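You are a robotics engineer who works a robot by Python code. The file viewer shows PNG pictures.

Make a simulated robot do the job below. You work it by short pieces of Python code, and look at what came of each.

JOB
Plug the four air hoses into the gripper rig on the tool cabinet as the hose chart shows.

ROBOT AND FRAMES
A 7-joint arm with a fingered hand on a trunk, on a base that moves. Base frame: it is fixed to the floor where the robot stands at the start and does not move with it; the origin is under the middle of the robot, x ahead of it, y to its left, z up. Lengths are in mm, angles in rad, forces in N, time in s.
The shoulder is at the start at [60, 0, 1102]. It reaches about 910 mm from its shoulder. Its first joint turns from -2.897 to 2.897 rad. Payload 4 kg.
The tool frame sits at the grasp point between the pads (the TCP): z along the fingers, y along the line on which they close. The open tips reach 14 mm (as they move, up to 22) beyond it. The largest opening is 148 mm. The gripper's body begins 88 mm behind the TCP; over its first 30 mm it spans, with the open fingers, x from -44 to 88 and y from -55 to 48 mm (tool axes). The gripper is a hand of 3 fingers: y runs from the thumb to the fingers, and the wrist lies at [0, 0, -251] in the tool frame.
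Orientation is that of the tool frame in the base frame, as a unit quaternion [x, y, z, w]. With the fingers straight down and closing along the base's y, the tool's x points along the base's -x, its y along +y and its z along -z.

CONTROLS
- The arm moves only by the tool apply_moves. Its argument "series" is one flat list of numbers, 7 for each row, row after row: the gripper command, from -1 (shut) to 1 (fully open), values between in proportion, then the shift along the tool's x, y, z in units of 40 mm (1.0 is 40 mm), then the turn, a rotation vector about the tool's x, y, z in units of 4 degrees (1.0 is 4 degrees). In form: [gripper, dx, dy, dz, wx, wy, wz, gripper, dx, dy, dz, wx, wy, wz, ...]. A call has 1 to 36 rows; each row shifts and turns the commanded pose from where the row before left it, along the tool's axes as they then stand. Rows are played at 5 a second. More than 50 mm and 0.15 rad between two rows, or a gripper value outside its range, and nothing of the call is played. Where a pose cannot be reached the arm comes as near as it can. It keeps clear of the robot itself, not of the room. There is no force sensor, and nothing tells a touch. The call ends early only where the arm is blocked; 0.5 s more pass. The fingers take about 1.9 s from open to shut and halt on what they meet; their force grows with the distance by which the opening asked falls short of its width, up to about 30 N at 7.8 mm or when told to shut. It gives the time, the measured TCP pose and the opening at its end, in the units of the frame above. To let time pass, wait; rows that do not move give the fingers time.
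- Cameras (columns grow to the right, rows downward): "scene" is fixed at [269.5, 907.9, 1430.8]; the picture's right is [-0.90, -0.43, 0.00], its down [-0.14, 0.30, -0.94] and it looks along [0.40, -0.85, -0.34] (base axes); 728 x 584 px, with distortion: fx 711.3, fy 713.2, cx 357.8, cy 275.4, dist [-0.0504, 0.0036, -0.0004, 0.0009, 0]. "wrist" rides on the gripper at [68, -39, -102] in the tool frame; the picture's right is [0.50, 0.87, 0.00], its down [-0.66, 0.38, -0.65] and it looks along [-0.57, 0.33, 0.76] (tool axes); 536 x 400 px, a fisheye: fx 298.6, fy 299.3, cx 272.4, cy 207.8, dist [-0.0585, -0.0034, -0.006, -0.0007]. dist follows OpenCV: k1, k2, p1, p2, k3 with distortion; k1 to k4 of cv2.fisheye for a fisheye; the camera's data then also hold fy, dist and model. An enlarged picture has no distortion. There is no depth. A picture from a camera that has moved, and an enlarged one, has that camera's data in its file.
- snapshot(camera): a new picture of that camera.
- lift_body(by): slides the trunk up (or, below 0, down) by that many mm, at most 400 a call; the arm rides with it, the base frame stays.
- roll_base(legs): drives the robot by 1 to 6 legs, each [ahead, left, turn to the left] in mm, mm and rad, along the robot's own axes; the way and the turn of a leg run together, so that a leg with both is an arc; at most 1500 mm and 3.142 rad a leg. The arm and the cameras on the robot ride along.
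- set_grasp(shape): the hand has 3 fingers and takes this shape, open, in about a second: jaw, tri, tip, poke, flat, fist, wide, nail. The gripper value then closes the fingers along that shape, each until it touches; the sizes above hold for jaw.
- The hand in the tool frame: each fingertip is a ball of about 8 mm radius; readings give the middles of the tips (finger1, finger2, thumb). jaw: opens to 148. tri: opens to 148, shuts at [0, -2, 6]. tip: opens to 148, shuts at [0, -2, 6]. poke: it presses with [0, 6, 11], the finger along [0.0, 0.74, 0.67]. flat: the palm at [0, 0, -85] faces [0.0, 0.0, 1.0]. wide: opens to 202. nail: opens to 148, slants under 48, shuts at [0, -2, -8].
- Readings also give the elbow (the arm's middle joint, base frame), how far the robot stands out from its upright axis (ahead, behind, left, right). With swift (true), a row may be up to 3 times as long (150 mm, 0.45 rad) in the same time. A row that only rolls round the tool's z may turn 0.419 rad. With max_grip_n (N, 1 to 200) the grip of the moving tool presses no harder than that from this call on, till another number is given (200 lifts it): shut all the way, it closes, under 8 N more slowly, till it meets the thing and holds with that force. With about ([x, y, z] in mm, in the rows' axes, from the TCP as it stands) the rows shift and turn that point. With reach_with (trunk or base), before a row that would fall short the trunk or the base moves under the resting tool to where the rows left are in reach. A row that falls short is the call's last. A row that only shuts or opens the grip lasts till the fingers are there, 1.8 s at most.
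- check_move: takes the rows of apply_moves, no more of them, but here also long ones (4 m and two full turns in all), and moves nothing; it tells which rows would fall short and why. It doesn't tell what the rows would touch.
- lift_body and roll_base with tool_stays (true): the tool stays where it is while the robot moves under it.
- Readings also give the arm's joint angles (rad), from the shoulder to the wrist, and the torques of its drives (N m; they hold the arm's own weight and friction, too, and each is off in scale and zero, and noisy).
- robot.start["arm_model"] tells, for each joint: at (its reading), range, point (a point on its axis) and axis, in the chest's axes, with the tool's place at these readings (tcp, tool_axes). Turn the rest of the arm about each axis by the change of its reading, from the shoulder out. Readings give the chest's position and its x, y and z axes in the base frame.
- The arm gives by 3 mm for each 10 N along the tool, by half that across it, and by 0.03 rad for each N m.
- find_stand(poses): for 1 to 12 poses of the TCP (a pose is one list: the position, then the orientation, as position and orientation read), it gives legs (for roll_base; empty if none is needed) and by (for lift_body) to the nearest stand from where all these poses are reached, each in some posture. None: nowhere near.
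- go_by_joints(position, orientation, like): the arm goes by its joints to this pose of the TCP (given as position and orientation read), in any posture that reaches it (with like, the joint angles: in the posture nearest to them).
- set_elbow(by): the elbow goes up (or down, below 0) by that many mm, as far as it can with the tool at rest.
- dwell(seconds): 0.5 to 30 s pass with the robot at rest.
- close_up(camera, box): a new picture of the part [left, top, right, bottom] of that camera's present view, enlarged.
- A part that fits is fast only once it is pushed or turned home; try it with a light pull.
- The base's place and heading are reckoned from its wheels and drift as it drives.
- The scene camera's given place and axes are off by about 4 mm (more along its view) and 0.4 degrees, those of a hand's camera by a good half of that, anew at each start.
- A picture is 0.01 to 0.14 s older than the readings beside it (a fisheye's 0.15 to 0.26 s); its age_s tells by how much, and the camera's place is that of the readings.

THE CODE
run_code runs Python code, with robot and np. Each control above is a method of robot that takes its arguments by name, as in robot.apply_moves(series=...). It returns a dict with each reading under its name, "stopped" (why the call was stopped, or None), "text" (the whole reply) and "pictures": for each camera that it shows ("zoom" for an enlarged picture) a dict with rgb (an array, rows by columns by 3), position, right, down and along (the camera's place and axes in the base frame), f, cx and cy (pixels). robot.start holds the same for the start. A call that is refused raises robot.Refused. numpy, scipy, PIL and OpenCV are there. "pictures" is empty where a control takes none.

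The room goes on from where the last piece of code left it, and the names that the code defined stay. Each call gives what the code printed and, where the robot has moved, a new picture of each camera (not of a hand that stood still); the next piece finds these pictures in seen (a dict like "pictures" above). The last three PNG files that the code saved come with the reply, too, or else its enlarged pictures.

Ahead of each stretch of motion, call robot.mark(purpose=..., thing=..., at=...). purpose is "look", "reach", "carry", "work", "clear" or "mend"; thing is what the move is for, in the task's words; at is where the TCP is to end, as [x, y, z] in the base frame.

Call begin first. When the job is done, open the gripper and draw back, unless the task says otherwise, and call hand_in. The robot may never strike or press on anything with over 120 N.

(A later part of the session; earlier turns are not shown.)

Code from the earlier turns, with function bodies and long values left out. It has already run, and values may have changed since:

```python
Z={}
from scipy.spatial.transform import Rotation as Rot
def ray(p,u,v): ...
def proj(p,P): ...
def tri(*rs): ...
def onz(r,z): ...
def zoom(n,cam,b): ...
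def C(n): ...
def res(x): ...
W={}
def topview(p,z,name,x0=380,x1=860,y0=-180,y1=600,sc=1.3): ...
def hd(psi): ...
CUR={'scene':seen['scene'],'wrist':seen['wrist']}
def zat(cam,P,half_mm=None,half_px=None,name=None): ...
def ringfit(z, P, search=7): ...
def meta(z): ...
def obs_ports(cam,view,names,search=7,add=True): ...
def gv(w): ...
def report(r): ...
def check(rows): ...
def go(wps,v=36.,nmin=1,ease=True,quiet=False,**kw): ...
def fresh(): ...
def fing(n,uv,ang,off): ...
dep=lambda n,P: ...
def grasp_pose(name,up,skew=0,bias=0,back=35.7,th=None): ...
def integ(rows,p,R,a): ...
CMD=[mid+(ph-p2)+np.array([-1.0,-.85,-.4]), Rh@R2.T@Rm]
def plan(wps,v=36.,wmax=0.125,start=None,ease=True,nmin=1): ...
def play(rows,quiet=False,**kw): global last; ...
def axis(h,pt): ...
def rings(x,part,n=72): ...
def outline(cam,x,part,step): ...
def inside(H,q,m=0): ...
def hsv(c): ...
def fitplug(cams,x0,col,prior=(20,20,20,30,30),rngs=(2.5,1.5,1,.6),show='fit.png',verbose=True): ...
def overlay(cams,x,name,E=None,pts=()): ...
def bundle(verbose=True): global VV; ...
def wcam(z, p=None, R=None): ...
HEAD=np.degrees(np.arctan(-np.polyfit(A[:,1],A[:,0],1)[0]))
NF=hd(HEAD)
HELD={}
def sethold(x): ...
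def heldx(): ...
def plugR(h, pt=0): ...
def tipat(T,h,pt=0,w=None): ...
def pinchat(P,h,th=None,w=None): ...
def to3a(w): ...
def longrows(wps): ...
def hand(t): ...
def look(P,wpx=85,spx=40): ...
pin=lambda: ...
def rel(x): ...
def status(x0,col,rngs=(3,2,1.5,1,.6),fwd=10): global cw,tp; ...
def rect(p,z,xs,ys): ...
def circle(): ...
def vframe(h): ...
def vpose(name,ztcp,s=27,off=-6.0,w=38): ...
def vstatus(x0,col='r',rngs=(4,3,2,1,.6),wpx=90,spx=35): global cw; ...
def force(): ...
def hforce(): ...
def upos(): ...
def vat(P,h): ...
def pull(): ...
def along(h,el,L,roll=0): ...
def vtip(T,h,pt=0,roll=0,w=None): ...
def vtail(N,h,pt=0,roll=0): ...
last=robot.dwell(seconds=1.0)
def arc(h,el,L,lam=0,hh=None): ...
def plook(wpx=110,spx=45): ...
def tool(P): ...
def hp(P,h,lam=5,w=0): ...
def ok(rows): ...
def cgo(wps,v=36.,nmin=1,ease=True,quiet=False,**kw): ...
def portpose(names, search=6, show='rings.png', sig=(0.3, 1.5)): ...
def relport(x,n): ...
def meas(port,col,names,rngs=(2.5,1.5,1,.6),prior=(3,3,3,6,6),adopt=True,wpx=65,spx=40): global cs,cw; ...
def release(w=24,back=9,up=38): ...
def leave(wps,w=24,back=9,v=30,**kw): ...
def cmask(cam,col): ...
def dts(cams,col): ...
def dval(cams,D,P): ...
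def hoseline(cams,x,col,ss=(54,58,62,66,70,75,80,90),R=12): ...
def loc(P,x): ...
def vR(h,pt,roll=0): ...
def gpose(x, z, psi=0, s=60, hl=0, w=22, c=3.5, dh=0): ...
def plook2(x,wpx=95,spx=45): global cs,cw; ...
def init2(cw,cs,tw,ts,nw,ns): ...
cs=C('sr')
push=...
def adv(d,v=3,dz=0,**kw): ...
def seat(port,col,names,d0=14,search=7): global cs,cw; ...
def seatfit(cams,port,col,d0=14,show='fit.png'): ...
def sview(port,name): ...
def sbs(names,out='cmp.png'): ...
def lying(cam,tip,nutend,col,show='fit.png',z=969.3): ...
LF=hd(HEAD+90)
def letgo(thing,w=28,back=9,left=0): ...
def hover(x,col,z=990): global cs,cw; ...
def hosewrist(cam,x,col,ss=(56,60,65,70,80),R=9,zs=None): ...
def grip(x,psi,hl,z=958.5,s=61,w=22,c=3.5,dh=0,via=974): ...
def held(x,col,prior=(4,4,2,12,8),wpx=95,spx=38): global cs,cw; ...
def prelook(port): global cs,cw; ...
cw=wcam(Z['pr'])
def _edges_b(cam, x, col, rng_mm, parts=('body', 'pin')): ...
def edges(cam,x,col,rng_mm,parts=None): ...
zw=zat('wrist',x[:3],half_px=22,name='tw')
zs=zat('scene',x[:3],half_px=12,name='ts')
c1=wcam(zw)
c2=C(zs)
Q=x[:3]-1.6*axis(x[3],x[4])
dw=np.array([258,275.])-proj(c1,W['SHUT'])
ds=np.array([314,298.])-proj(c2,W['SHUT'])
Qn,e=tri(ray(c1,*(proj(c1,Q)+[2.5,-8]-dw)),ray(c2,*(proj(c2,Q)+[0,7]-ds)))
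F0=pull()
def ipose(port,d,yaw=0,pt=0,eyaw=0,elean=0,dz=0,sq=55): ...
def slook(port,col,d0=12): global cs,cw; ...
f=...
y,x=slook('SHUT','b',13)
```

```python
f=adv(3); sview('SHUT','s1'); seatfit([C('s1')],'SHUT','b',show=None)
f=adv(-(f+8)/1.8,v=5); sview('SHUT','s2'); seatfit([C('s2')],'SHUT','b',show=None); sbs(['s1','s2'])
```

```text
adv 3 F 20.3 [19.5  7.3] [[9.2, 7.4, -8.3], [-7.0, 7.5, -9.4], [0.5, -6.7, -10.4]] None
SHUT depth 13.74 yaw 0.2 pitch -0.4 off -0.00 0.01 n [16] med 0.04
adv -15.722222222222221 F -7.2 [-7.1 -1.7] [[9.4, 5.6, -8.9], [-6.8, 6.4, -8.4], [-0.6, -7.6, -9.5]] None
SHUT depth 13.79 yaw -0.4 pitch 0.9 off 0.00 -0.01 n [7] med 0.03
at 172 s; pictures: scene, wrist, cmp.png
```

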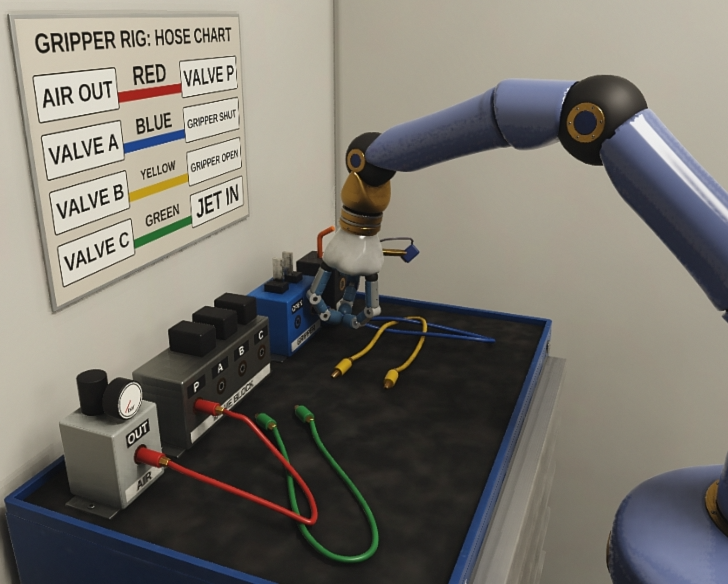

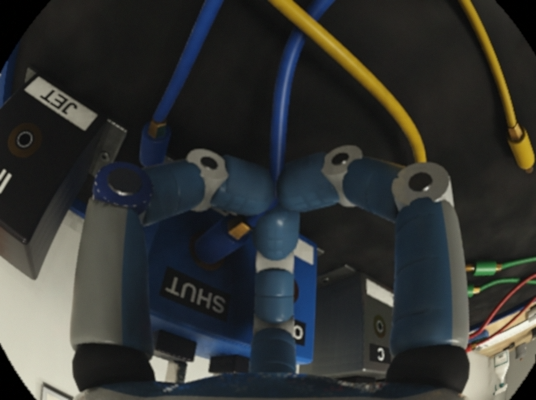

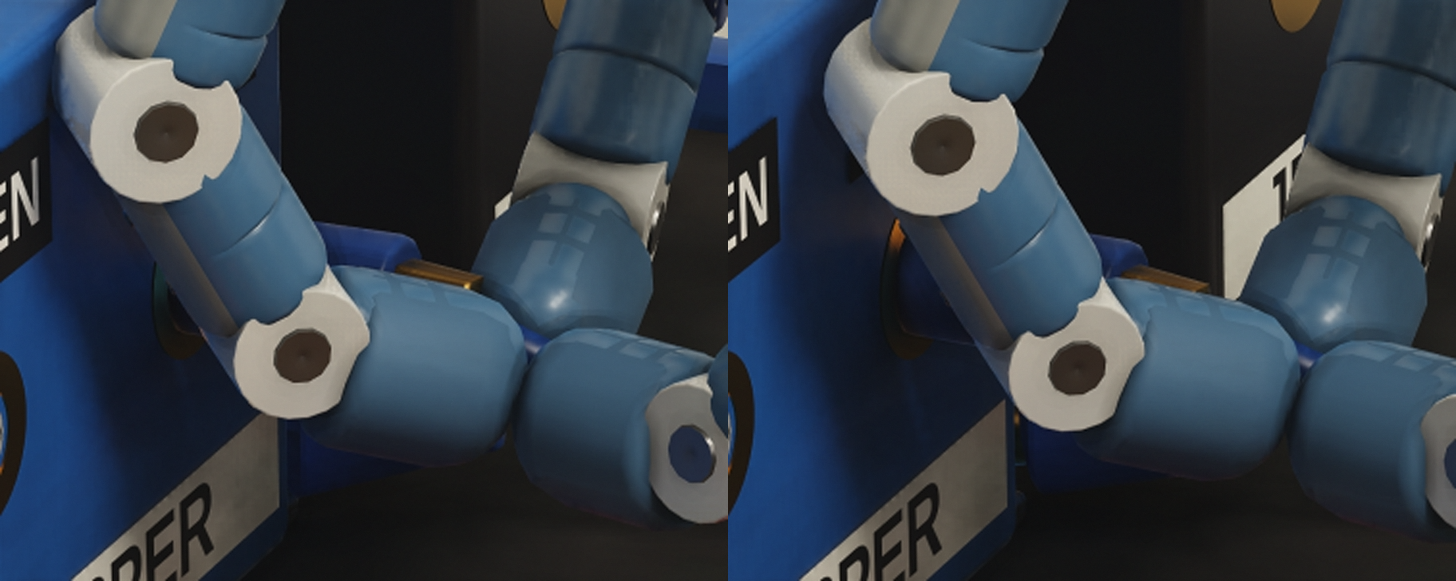

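```python
fresh(); z=zoom('y','scene',[315,315,435,411]); topview(C(CUR['scene']),969,'top.png')
```

```text
at 172 s; pictures: y.png, top.png
```

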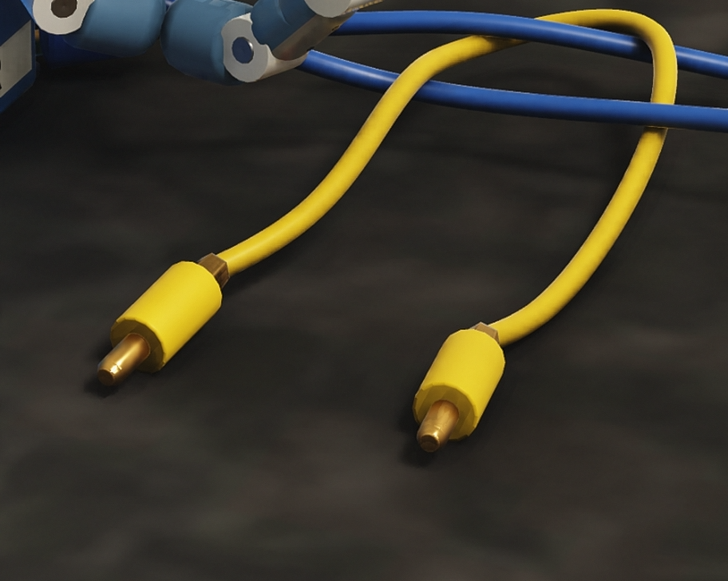

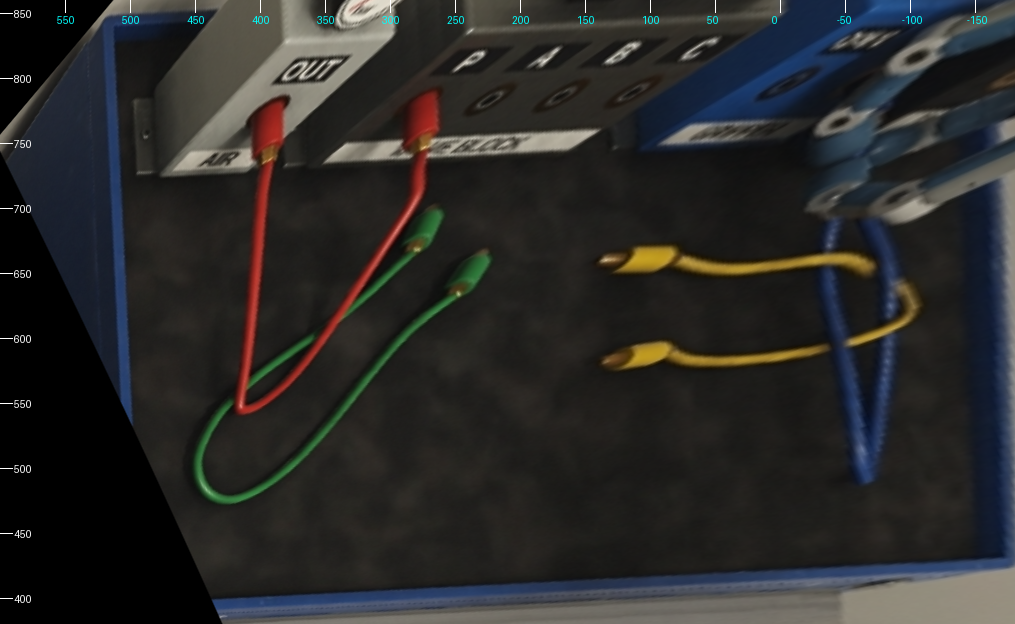

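```python
def tilted(cam,tip,nutend,col,pt=-8,show='fit.png'):
    T=onz(ray(cam,*tip),969.3+14*np.sin(np.radians(pt))); N=onz(ray(cam,*nutend),969.3-35.5*np.sin(np.radians(pt))); d=T-N; h=np.degrees(np.arctan2(d[1],d[0]))
    return fitplug([cam],np.r_[T,h,pt],col,prior=(5,5,.5,10,6),rngs=(3,2,1,.6),show=show)
xy1=tilted(C('y'),(104,378),(222,264),'y',show=None); xy2=tilted(C('y'),(428,444),(488,330),'y',show=None)
up=letgo('blue hose at GRIPPER SHUT',24,10,0)
hov=gpose(xy1,1003,-60,s=60,w=22,c=3.5); print(hov)
robot.mark(purpose='reach',thing='yellow hose, first plug',at=[float(v) for v in gpose(xy1,966,-60)[0]])
mid=((up[0]+hov[0])/2+[0,0,16],hov[1],22)
cgo([up,mid,hov],v=24)
look(xy1[:3]-52*hd(xy1[3]),wpx=90,spx=38); cw=wcam(Z['pr']); cs=C('sr'); overlay([cw,cs],xy1,'fit.png')
```

```text
plug [660.72 138.5  967.27  84.64  -7.32] sd [0.9  1.74 1.   0.83 0.92] n [73] med 0.04340362492519469
plug [582.68 136.5  967.51  97.88  -1.07] sd [0.82 1.93 1.12 0.5  0.76] n [70] med 0.06420447829999641
open 24.6 [[16.7, 10.5, -8.7], [-17.4, 9.6, -7.6], [0.3, -20.1, -8.0]]
(array([ 658.6 ,   78.44, 1003.  ]), array([[-0.91, -0.42,  0.  ],
       [-0.42,  0.91,  0.  ],
       [-0.  ,  0.  , -1.  ]]), 22)
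t 175.9 stopped None tcp [ 658.9   79.5 1001.8] pinch [654.97  88.13 995.77] head -65.63 lean 0.26 roll 0.16 w 22.8
  tips [[15.8, 8.9, -8.3], [-17.0, 9.6, -8.2], [0.7, -19.2, -7.9]] 
  q [0.213, 0.702, 0.084, 1.239, -0.063, 1.204, -2.124] elbow [344.7, 122.6, 1337.3] 
  tq [-0.24, -16.02, 0.45, -6.35, -0.06, 0.05, 0.03]
  meas-cmd [ 0.3   1.06 -1.2 ] [-0.25  0.06 -0.27] fk-cmd [-0.71  0.3  -0.31] chest [47.0, 170.8, 1101.2]
at 176 s; pictures: scene, wrist, fit.png
```

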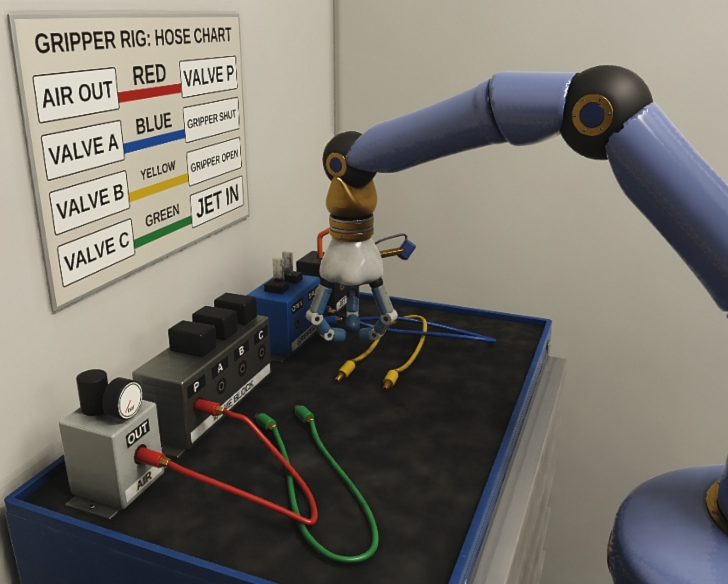

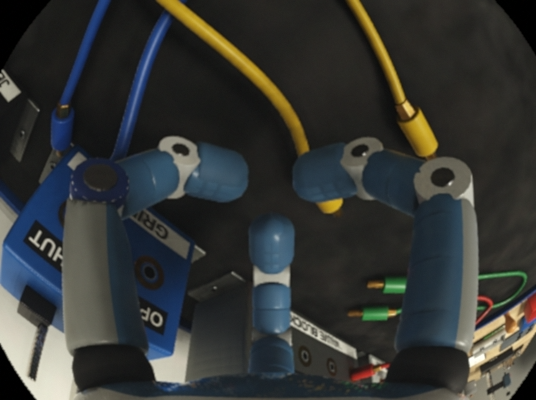

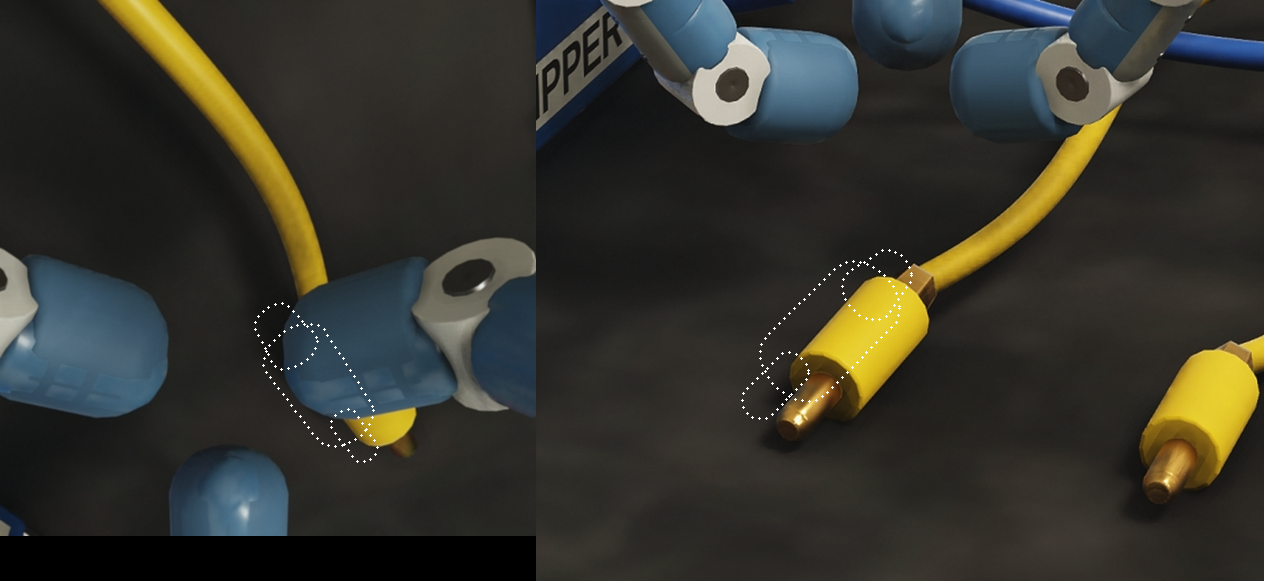

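```python
T,e=tri(ray(cw,404,452),ray(cs,252,430)); print(T,e)
xy1=fitplug([cw,cs],np.r_[T,86,-7],'y',prior=(4,4,2,10,6),rngs=(3,2,1,.6)); 
def hoseline(cams,x,col,ss=(54,58,62,66,70,75,80,90),R=12,z1=1000):
    D=dts(cams,col); a=hd(x[3]); l=hd(x[3]+90); g=np.arange(-R,R+.1,.25); zz=np.arange(963,z1,.25); L,U=np.meshgrid(g,zz); out=[]
    for s in ss:
        P=np.r_[x[:2],0]-s*a+L.reshape(-1,1)*l+U.reshape(-1,1)*[0,0,1]; v=dval(cams,D,P); k=np.argmax(v.sum(0)); out.append((s,L.ravel()[k],U.ravel()[k],*v[:,k]))
    return np.array(out)
print(hoseline([cw,cs],xy1,'y',R=16))
```

```text
[652.32 142.77 967.23] [0.81, 0.81]
plug [651.95 143.2  966.94  85.81  -9.24] sd [0.39 0.25 0.35 0.92 0.91] n [44, 74] med 0.11215924692778564
[[ 54.    -0.75 964.5    1.55   0.29]
 [ 58.     1.75 974.75   2.21   2.61]
 [ 62.     4.25 976.5    3.08   2.73]
 [ 66.     5.25 977.     3.04   2.69]
 [ 70.     6.25 977.75   2.71   2.77]
 [ 75.     7.   978.75   2.67   2.86]
 [ 80.     7.25 979.25   2.79   2.97]
 [ 90.     7.   980.25   2.8    2.97]]
at 176 s; pictures: fit.png
```

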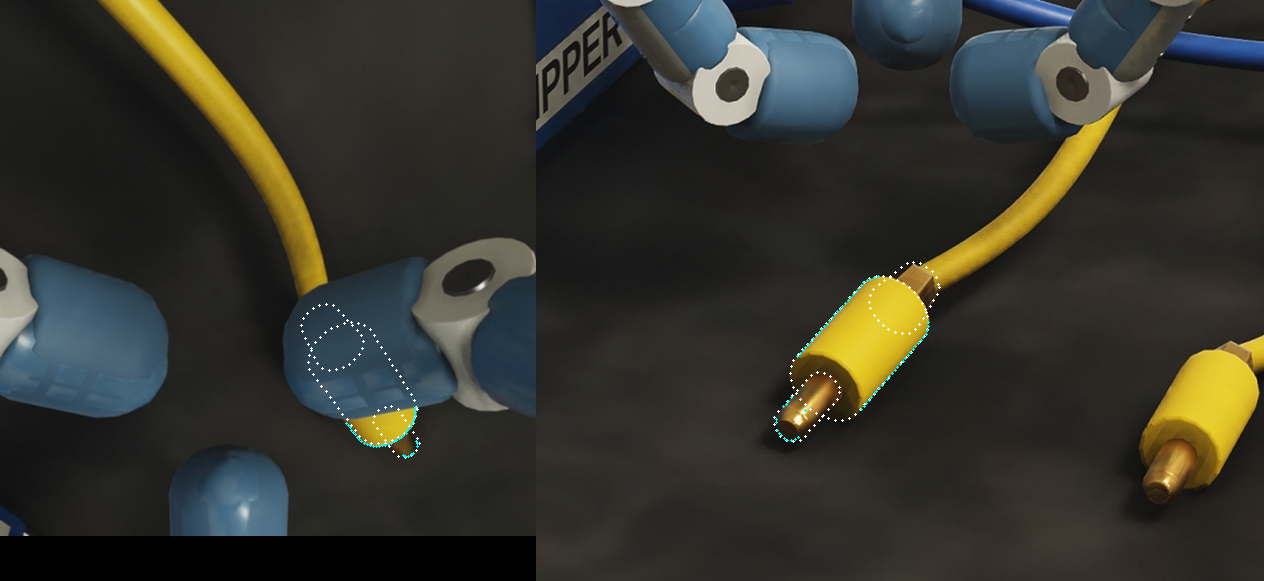

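```python
def grip(x,psi,hl,z=958.5,s=61,w=22,c=3.5,dh=0,via=None):
    g=gpose(x,z,psi,s=s,hl=hl,c=c,w=w,dh=dh)
    cgo([gpose(x,via or z+17,psi,s=s,hl=hl,c=c,w=w,dh=dh),g],v=12,quiet=True); print('down',last['position'],last['fingertips'],last['joint torques'])
    play([[-1,0,0,0,0,0,0]]*2,max_grip_n=12,quiet=True); print('12 N',last['grip_width'],last['fingertips'])
    play([[-1,0,0,0,0,0,0]]*2,max_grip_n=25,quiet=True); print('25 N',last['grip_width'],last['fingertips'],last['position'])
grip(xy1,-60,3.7,z=964.3,s=61,w=21,c=3.5,dh=-10)
look(xy1[:3]-45*hd(xy1[3]),wpx=95,spx=38); cw=wcam(Z['pr']); cs=C('sr'); overlay([cw,cs],xy1,'fit.png',pts=CMD[0]+np.array(last['fingertips'])@CMD[1].T)
```

```text
down [648.2, 82.1, 964.2] [[15.8, 8.9, -8.3], [-17.1, 8.8, -7.5], [0.1, -18.0, -7.7]] [0.04, -16.61, 0.32, -5.65, -0.03, -0.02, 0.01]
12 N 4.5 [[9.5, 7.8, -7.1], [-11.5, 5.0, -8.0], [0.6, -9.2, -8.4]]
25 N 4.1 [[9.4, 7.7, -6.8], [-10.7, 4.6, -9.3], [-0.1, -8.5, -7.9]] [648.4, 82.1, 963.9]
at 179 s; pictures: scene, wrist, fit.png
```

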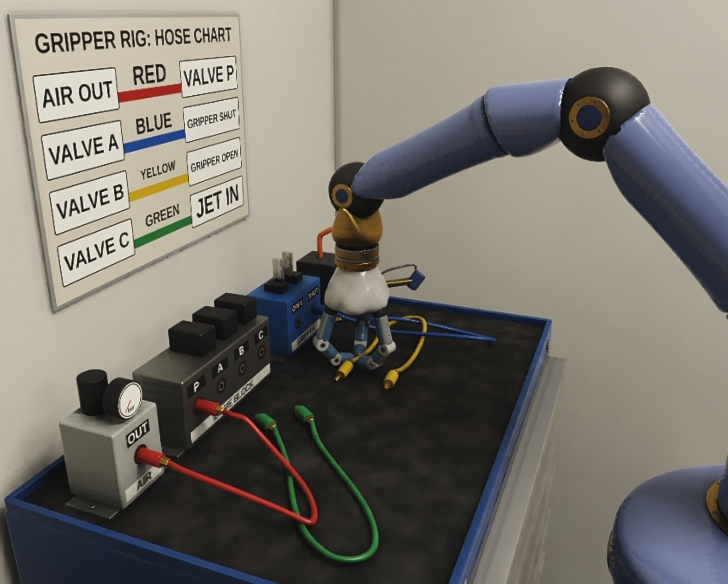

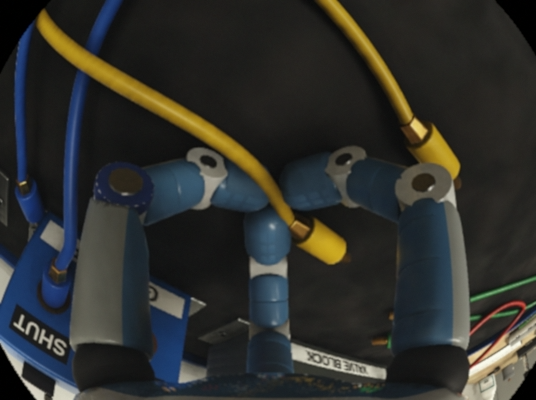

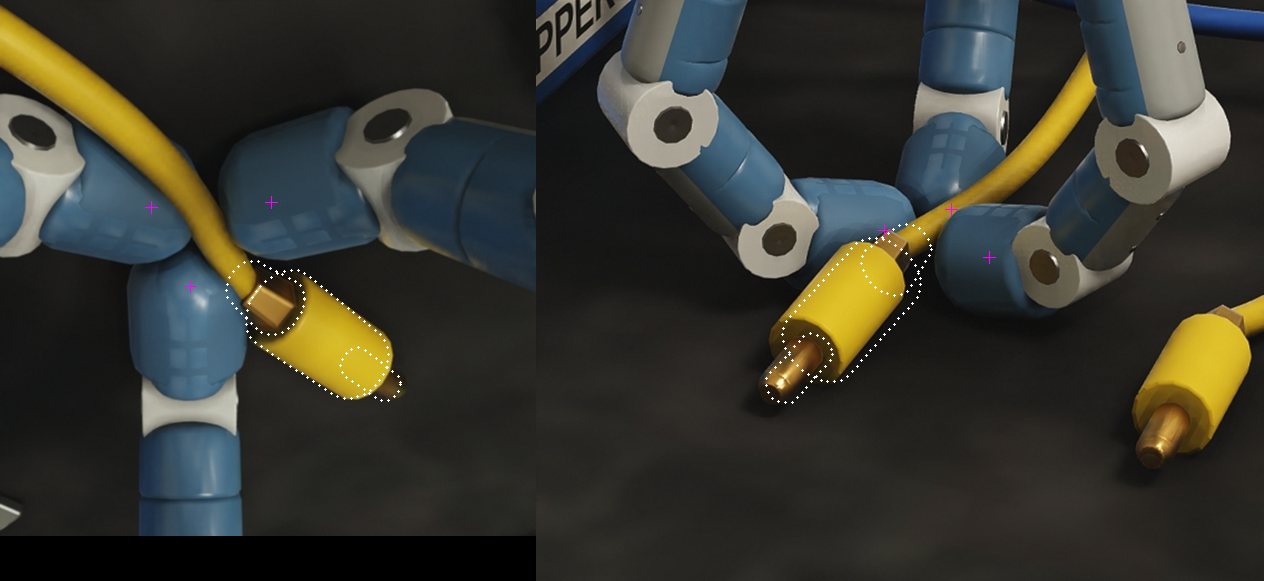

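```python
x=fitplug([cw,cs],xy1,'y',prior=(4,4,2,10,6),rngs=(4,3,2,1,.6)); rel(x); print(hoseline([cw,cs],x,'y',R=16)); 
for t in CMD[0]+np.array(last['fingertips'])@CMD[1].T: print(loc(t,x))
```

```text
plug [651.14 144.76 966.07  88.1   -9.53] sd [0.48 0.82 0.8  0.77 1.1 ] n [104, 2] med 0.04582522570041989
  s 58.0 dist 13.9 left 13.1 up -4.6
  s 55.3 dist 7.2 left -7.0 up -1.6
  s 70.6 dist 5.7 left -0.9 up -5.6
[[ 54.     2.75 976.75   2.17   2.37]
 [ 58.     3.75 977.75   2.53   1.32]
 [ 62.     5.25 979.     2.48   1.14]
 [ 66.     7.   979.25   2.49   1.76]
 [ 70.     8.75 980.75   2.23   1.69]
 [ 75.    10.   981.25   2.5    2.36]
 [ 80.    11.5  983.     2.66   2.75]
 [ 90.    13.5  986.75   2.61   2.82]]
[ 58.    13.06 971.1 ]
[ 54.84  -7.03 973.6 ]
[ 70.54  -0.91 972.2 ]
at 179 s; pictures: fit.png
```

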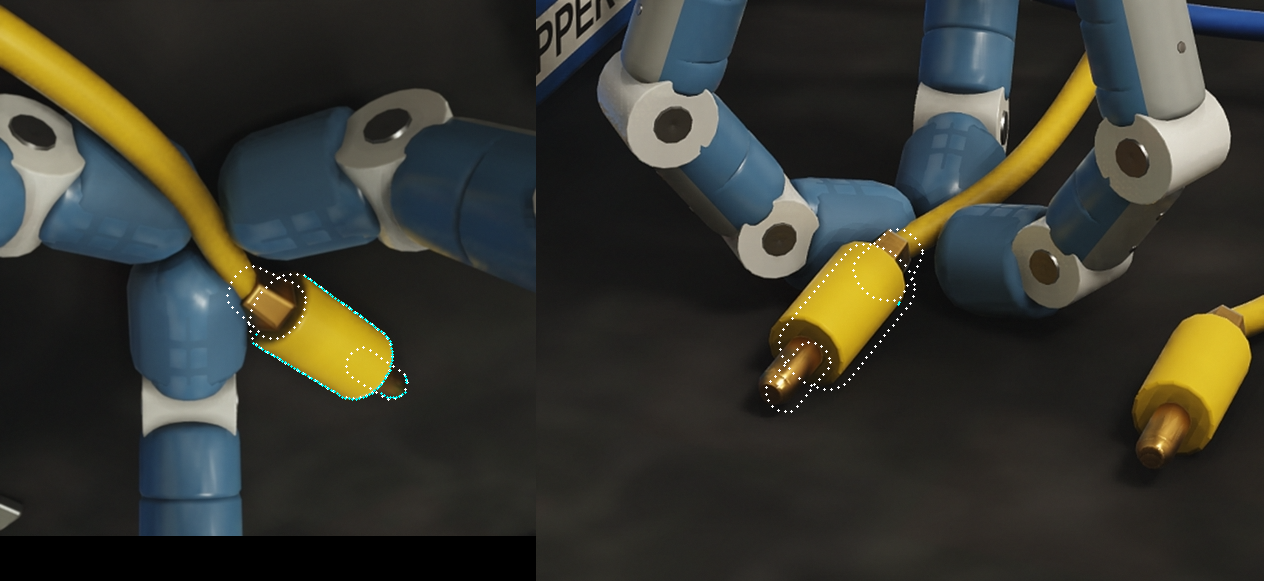

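```python
x=np.r_[(x[:3]+xy1[:3])/2,87,-9.4]; sethold(x)
pre=vtip(W['OPEN']-25*NF,HEAD,0,0,0); print(pre)
robot.mark(purpose='carry',thing='yellow hose to GRIPPER OPEN',at=[float(v) for v in pre[0]])
def vgrip(G,h,pt=0):
    R=vR(h,pt); return (np.array(G,float)-R@(HELD['t']-60*HELD['a']),R,0)
G0=x[:3]-60*axis(x[3],x[4]); print(G0)
cgo([vgrip(G0+[0,4,22],70,-7)],v=14,max_grip_n=30)
x=held(heldx(),'y'); print(heldx())
```

```text
held tip [-20.87  58.12  -2.2 ] axis [-0.32  0.93  0.16]
(array([659.23,  77.56, 999.7 ]), array([[-0.37,  0.92,  0.16],
       [ 0.93,  0.37,  0.01],
       [-0.05,  0.15, -0.99]]), 0)
[648.45  84.87 976.3 ]
t 180.5 stopped None tcp [648.5  86.9 984.5] pinch [648.81  96.63 978.89] head -91.39 lean 2.43 roll -0.77 w 3.7
  tips [[9.4, 8.3, -8.1], [-11.8, 3.8, -8.6], [0.7, -8.3, -8.9]] 
  q [0.183, 0.674, 0.017, 1.339, 0.035, 1.122, -1.733] elbow [339.8, 127.2, 1344.7] 
  tq [0.18, -15.54, 0.19, -6.28, 0.06, 0.16, 0.01]
  meas-cmd [ 1.7 -0.4 -1.7] [ 0.03 -0.   -0.19] fk-cmd [1.15 0.03 0.33] chest [47.1, 170.7, 1101.2]
plug [665.32 141.66 995.72  70.78  -5.82] sd [0.31 0.24 0.36 0.71 0.89] n [100, 34] med 0.12940783261673386
  s 52.4 dist 12.9 left 11.1 up -6.5
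  s 50.2 dist 11.9 left -10.4 up -5.7
  s 65.5 dist 8.0 left -2.3 up -7.6
[668.82 144.83 990.99  70.    -7.  ]
at 181 s; pictures: scene, wrist, fit.png
```

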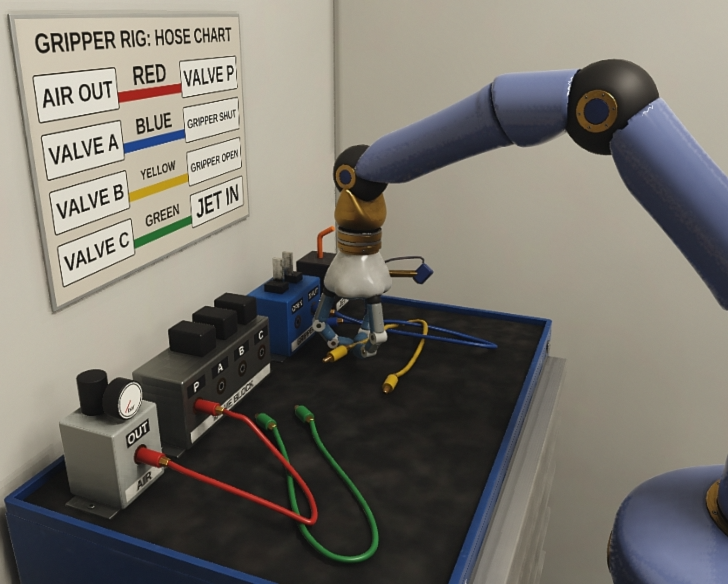

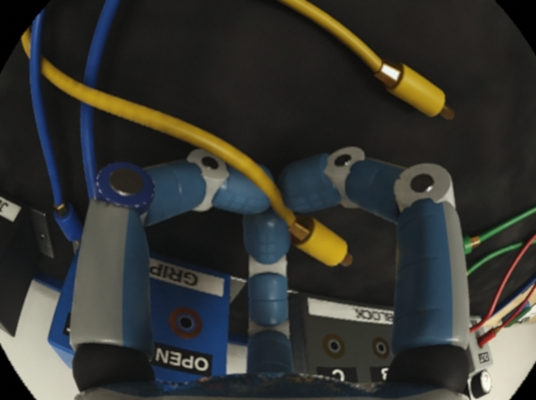

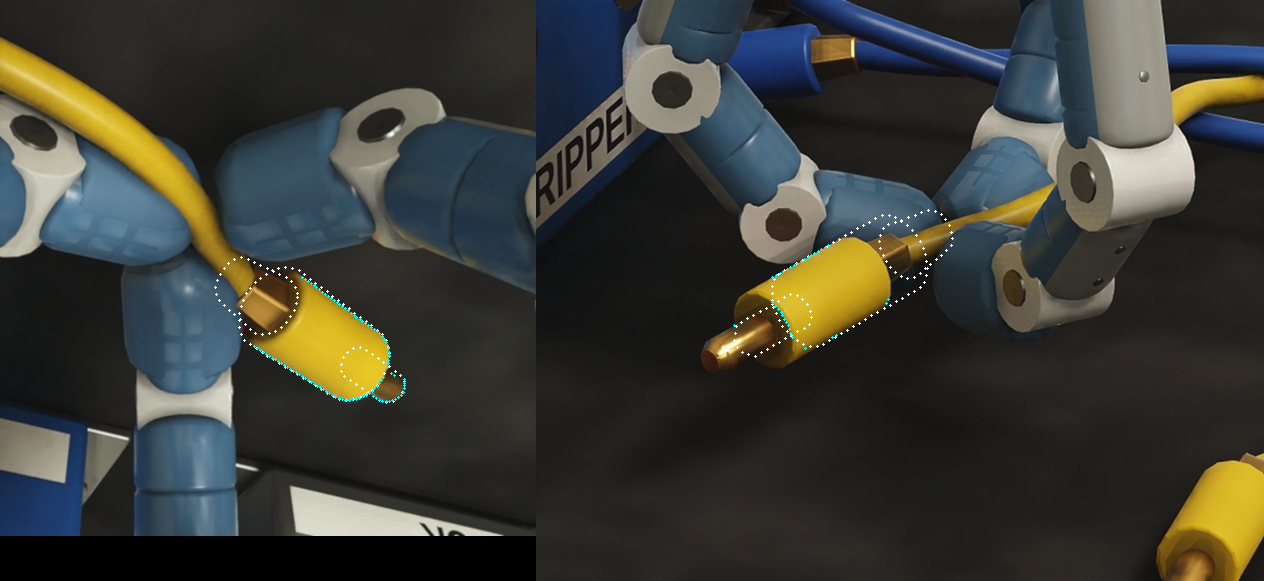

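```python
x=fitplug([cw,cs],init2(cw,cs,(393,390),(176,360),(265,305),(357,256)),'y',prior=(3,3,3,6,6),rngs=(2,1.5,1,.6),show=None); rel(x); sethold(x)
pre=vtip(W['OPEN']-25*NF,HEAD,0,0,0)
cgo([vgrip([651,84,1008],35,-3),pre],v=20)
prelook('OPEN'); print(pull())
```

```text
tri err [0.5, 0.5] [0.04, 0.04] len 44.3
plug [666.11 142.58 994.92  71.29  -5.95] sd [0.39 0.34 0.47 0.7  1.03] n [100, 29] med 0.12444528894227146
  s 53.5 dist 13.4 left 12.0 up -6.0
  s 51.5 dist 10.9 left -9.5 up -5.1
  s 66.7 dist 7.2 left -1.3 up -7.1
held tip [-18.27  55.97  -6.26] axis [-0.3   0.94  0.15]
t 184.5 stopped None tcp [664.5  76.5 996.1] pinch [674.18  79.83 991.47] head -159.77 lean 8.37 roll -2.73 w 3.8
  tips [[8.9, 7.7, -8.1], [-10.8, 3.3, -10.0], [-0.1, -7.2, -8.7]] 
  q [0.005, 0.627, -0.265, 1.419, 0.229, 0.979, -0.682] elbow [332.5, 161.9, 1353.5] 
  tq [-0.16, -15.23, -0.96, -5.85, 0.08, -0.1, 0.04]
  meas-cmd [ 2.04 -0.79 -1.12] [-0.23 -0.04 -0.18] fk-cmd [ 1.41  0.35 -0.19] chest [47.0, 170.8, 1101.7]
[-0.16 -0.03]
at 185 s; pictures: scene, wrist, fit.png
```

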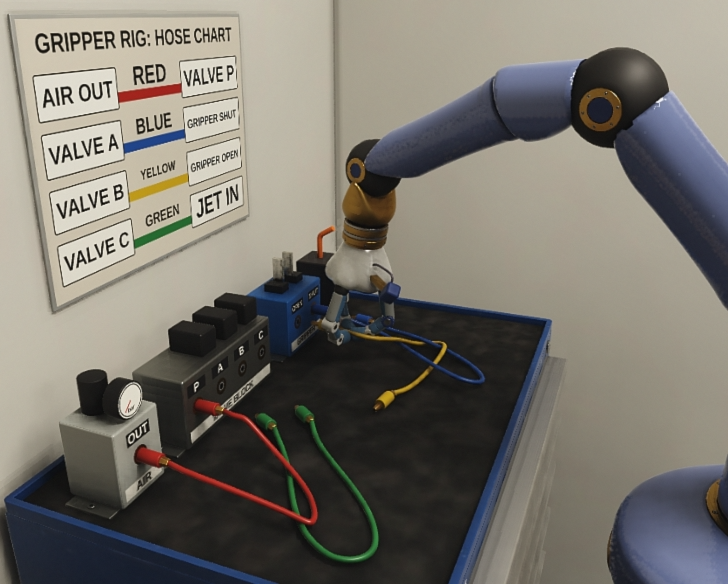

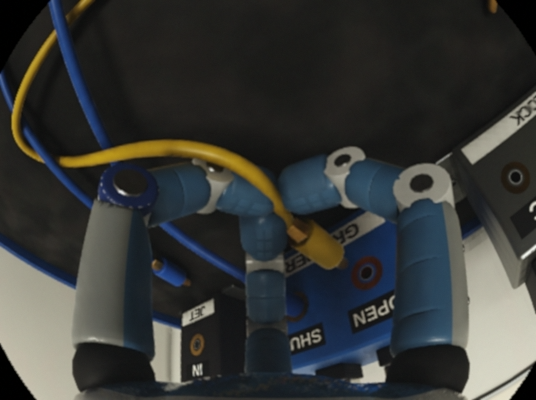

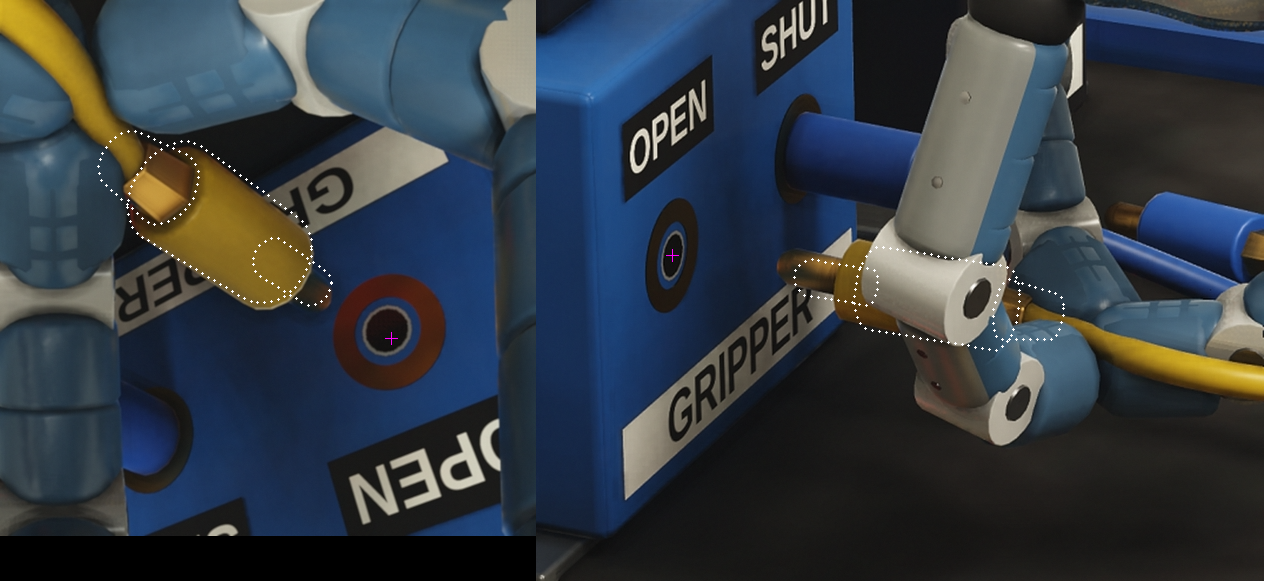

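```python
pp,RR=portpose(['OPEN','C','IN'],sig=(0.25,1.5),show=None); CMD[0],CMD[1]=pp,RR
cw=wcam(Z['pr']); x=fitplug([cw,cs],init2(cw,cs,(320,299),(245,264),(158,183),(478,306)),'y',prior=(3,3,3,8,8),rngs=(2,1.5,1,.6)); print(relport(x,'OPEN')); rel(x)
seatfit([cs],'SHUT','b',show=None)
```

```text
OPEN off mm [-0.78 -1.49] r 4.26 sc 9.1
C off mm [ 0.15 -1.98] r 4.24 sc 11.1
IN off mm [-0.96 -2.24] r 4.22 sc 10.1
pose corr [-0.21 -0.03 -0.01  1.48 -0.32  0.81] res [ 0.3  0.  -0.1 -0.  -0.   0.1]
tri err [0.03, 0.03] [0.53, 0.53] len 45.9
plug [ 724.26   78.02 1012.64    2.12    1.52] sd [0.36 0.4  0.3  1.   0.83] n [40, 30] med 0.052877489189131884
[-20.59  -2.01   0.68  -0.96   1.52]
  s 57.2 dist 12.9 left 12.1 up -4.4
  s 55.4 dist 8.3 left -8.0 up -2.3
  s 68.5 dist 5.3 left -1.2 up -5.2
SHUT depth 13.86 yaw -0.5 pitch 2.3 off 0.01 -0.01 n [37] med 0.03
at 186 s; pictures: fit.png
```

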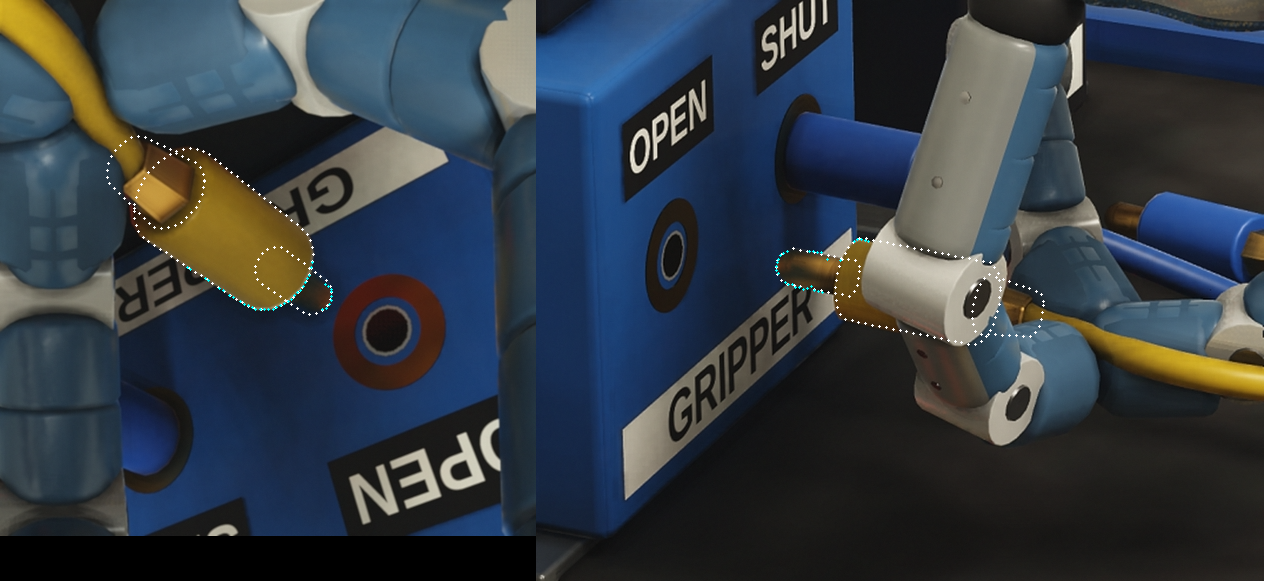

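```python
sethold(x); cgo([vtip(W['OPEN']-4*NF,HEAD,1,0,0)],v=12,nmin=4,quiet=True); print(last['fingertips'],pull())
x=meas('OPEN','y',['C','IN'],rngs=(1.5,1,.6),spx=26)
```

```text
held tip [-20.72  58.23  -5.67] axis [-0.31  0.94  0.12]
[[10.0, 8.5, -7.6], [-7.4, 1.0, -10.1], [0.1, -5.1, -9.3]] [-0.02 -0.37]
C off mm [-2.24 -0.68] r 4.21 sc 10.5
IN off mm [0.45 1.2 ] r 4.21 sc 10.5
pose corr [ 0.36 -0.   -0.17 -0.3   0.68  0.38] res [ 0.2  0.3 -0.2 -0.4]
plug [ 742.36   76.2  1010.13   -0.67    0.47] sd [0.36 0.32 0.31 0.84 1.04] n [57, 16] med 0.09607780337332375
rel port (fwd,left,up,yaw,pitch) [-2.62 -4.79 -1.83 -3.74  0.47]
  s 59.4 dist 15.3 left 15.0 up -3.1
  s 60.1 dist 4.1 left -4.0 up -0.9
  s 68.4 dist 2.8 left 0.7 up -2.8
at 187 s; pictures: scene, wrist, fit.png
```

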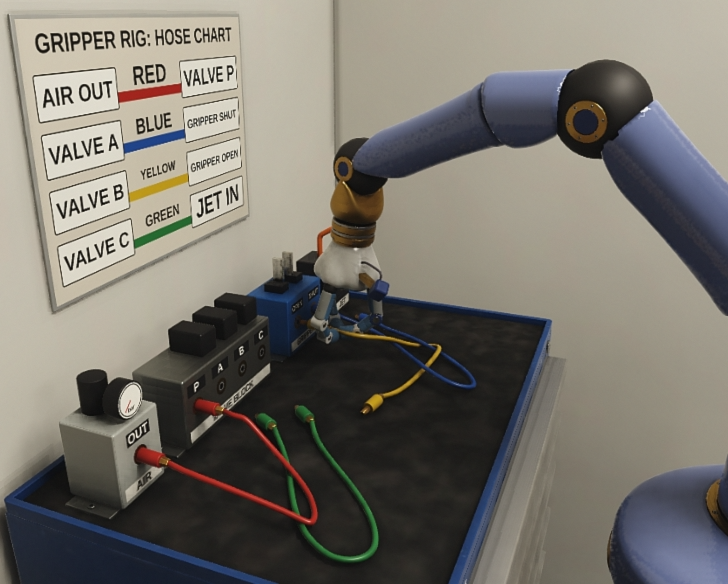

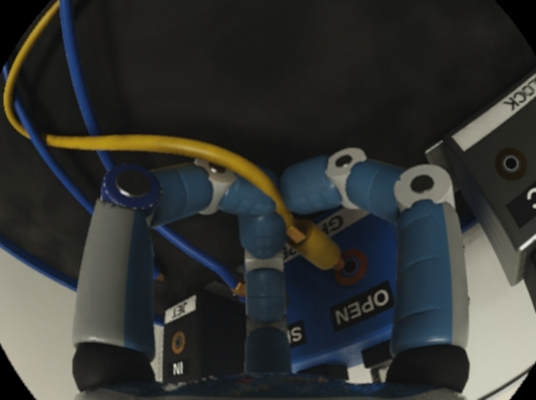

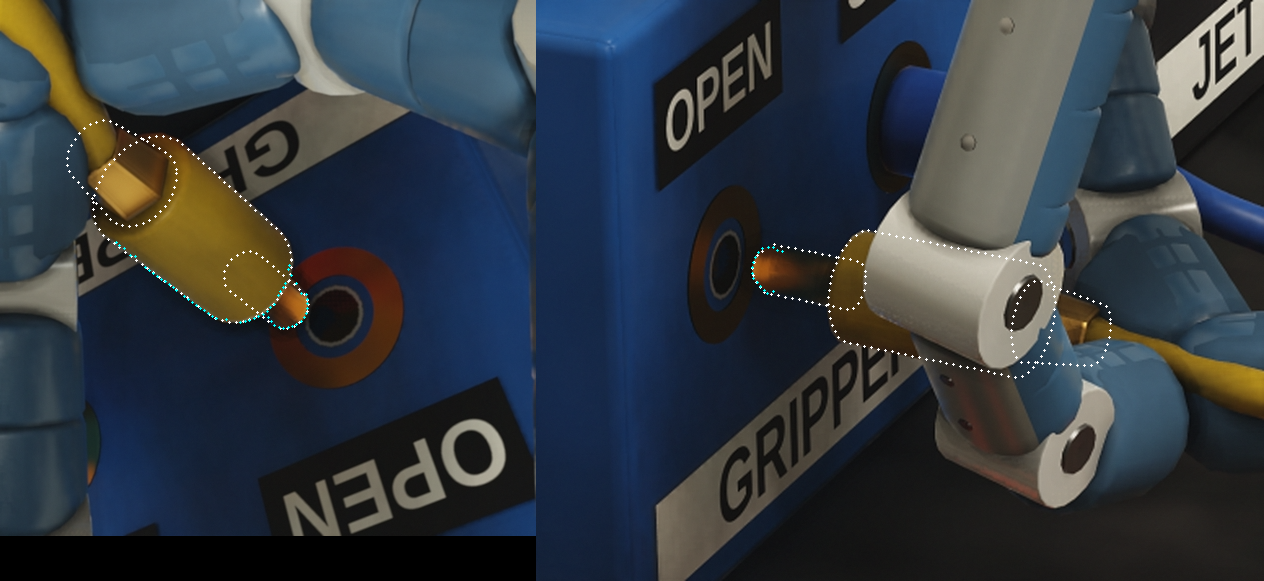

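```python
sethold(x); x2=meas('OPEN','y',['C','IN'],rngs=(1.5,1,.6),spx=26)
if np.linalg.norm(x2[:3]-x[:3])<1.5:
    sethold(x2); cgo([vtip(W['OPEN']-2.5*NF,HEAD,1,0,0)],v=5,nmin=3,quiet=True); print(last['fingertips'],pull())
    x=meas('OPEN','y',['C','IN'],rngs=(1.5,1,.6),spx=26)
```

```text
held tip [-26.1   57.85  -3.27] axis [-0.37  0.92  0.13]
C off mm [-0.05 -0.06] r 4.21 sc 11.2
IN off mm [0.06 0.09] r 4.21 sc 10.6
pose corr [ 0.02  0.   -0.01 -0.02  0.01  0.01] res [ 0.  0. -0. -0.]
plug [ 742.34   76.23 1010.09   -0.71    0.2 ] sd [0.36 0.29 0.31 0.67 0.94] n [56, 19] med 0.062019899017308006
rel port (fwd,left,up,yaw,pitch) [-2.63 -4.77 -1.87 -3.78  0.2 ]
  s 59.4 dist 15.3 left 14.9 up -3.3
  s 60.1 dist 4.2 left -4.1 up -1.2
  s 68.4 dist 3.1 left 0.6 up -3.0
held tip [-26.07  57.86  -3.23] axis [-0.37  0.92  0.13]
[[10.0, 8.5, -7.6], [-7.4, 1.0, -10.1], [0.1, -5.1, -9.3]] [ 0.37 -0.02]
C off mm [ 3.94 -1.6 ] r 4.27 sc 10.9
IN off mm [3.03 0.13] r 4.22 sc 10.6
pose corr [ 0.07  0.01 -0.27 -0.52 -1.86 -0.16] res [-0.1  0.2 -0.3 -0.1]
plug [ 743.39   78.09 1010.89    2.6     0.58] sd [0.4  0.34 0.3  0.81 0.9 ] n [50, 18] med 0.100923236854024
rel port (fwd,left,up,yaw,pitch) [-1.48 -2.96 -1.07 -0.48  0.58]
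  s 61.0 dist 15.8 left 15.5 up -3.0
  s 61.7 dist 3.5 left -3.5 up -0.7
  s 70.0 dist 2.9 left 1.1 up -2.6
at 188 s; pictures: scene, wrist, fit.png
```

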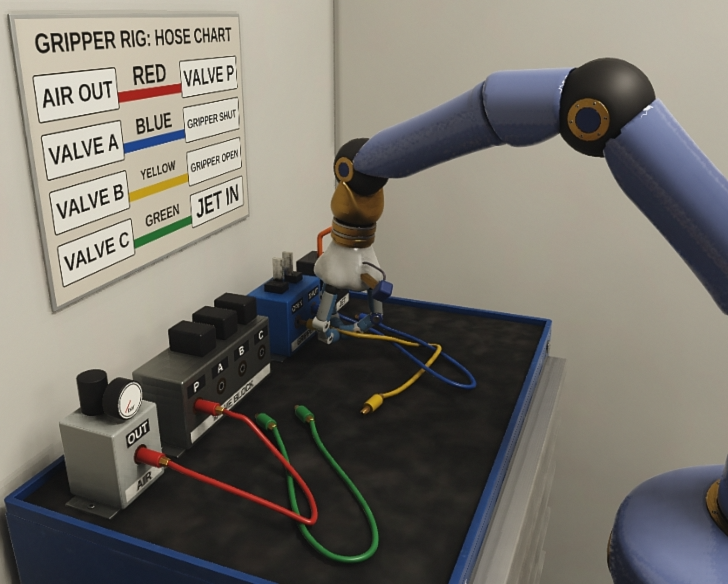

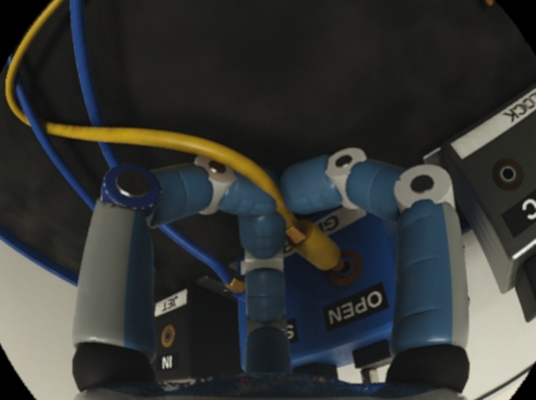

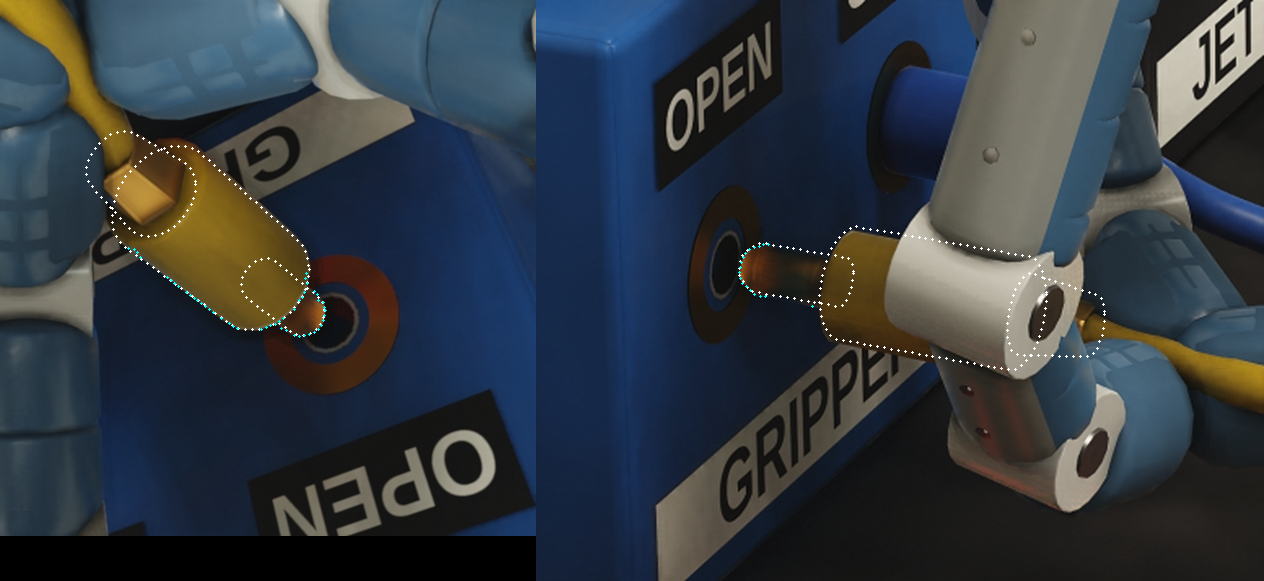

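```python
def ringpts(P,r,n=24): return [P+r*(np.cos(t)*LF+np.sin(t)*np.array([0,0,1.])) for t in np.linspace(0,2*np.pi,n,endpoint=False)]
def tipview(x,port):
    global c1,c2
    zw=zat('wrist',x[:3],half_px=24,name='tw'); zs=zat('scene',x[:3],half_px=12,name='ts'); c1,c2=wcam(zw),C(zs)
    overlay([c1,c2],x,'fit.png',pts=ringpts(W[port],4.25,12)+ringpts(W[port],10,12))
tipview(x,'OPEN')
```

```text
at 188 s; pictures: fit.png
```

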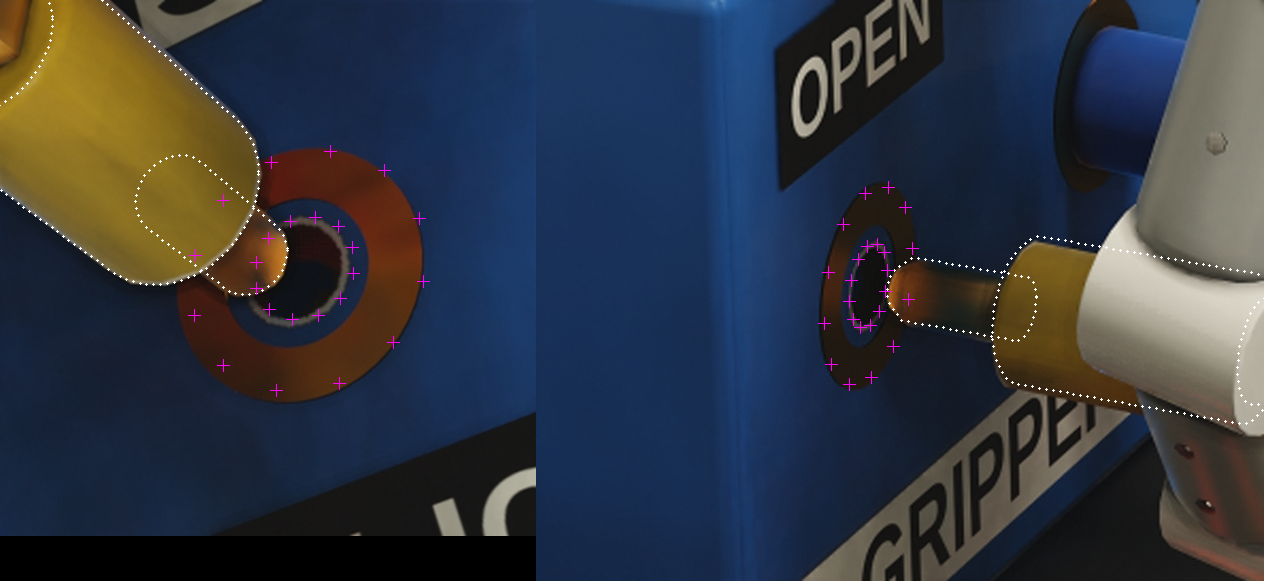

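```python
def retip(x,port,dtw,dts_,dpw,dps=(0,0)):
    Q=x[:3]-1.6*axis(x[3],x[4])
    Qn,e=tri(ray(c1,*(proj(c1,Q)+dtw-np.array(dpw))),ray(c2,*(proj(c2,Q)+dts_-np.array(dps)))); xn=np.r_[Qn+1.6*axis(x[3],x[4]),x[3:]]; print(e,relport(xn,port)); return xn
xn=retip(x,'OPEN',(0,0),(0,2),(-6,7),(-1,0))
```

```text
[0.11, 0.11] [-2.05 -2.12 -0.97 -0.48  0.58]
at 188 s; pictures: none, as the robot has not moved
```

```python
sethold(xn); F0=pull()
robot.mark(purpose='work',thing='yellow hose into GRIPPER OPEN',at=[float(v) for v in ipose('OPEN',14,0,1,-4,3)[0]])
cgo([ipose('OPEN',-2,0,1),ipose('OPEN',0,0,1),ipose('OPEN',6,0,1)],v=2.5,quiet=True); f=push(); print(f,pull()-F0,last['fingertips'])
y,x=slook('OPEN','y',5)
```

```text
held tip [-26.4   58.75  -2.28] axis [-0.38  0.92  0.14]
6.4 [ 2.2  -6.12] [[7.0, 5.8, -8.8], [-7.9, -0.2, -9.7], [-0.2, -4.7, -10.2]]
numpy/_core/fromnumeric.py:3860: RuntimeWarning: Mean of empty slice.
  return _methods._mean(a, axis=axis, dtype=dtype,
numpy/_core/_methods.py:144: RuntimeWarning: invalid value encountered in scalar divide
  ret = ret.dtype.type(ret / rcount)
OPEN depth 5.00 yaw 0.0 pitch 0.0 off 0.00 0.00 n [0] med nan
at 190 s; pictures: scene, wrist, fit.png
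```

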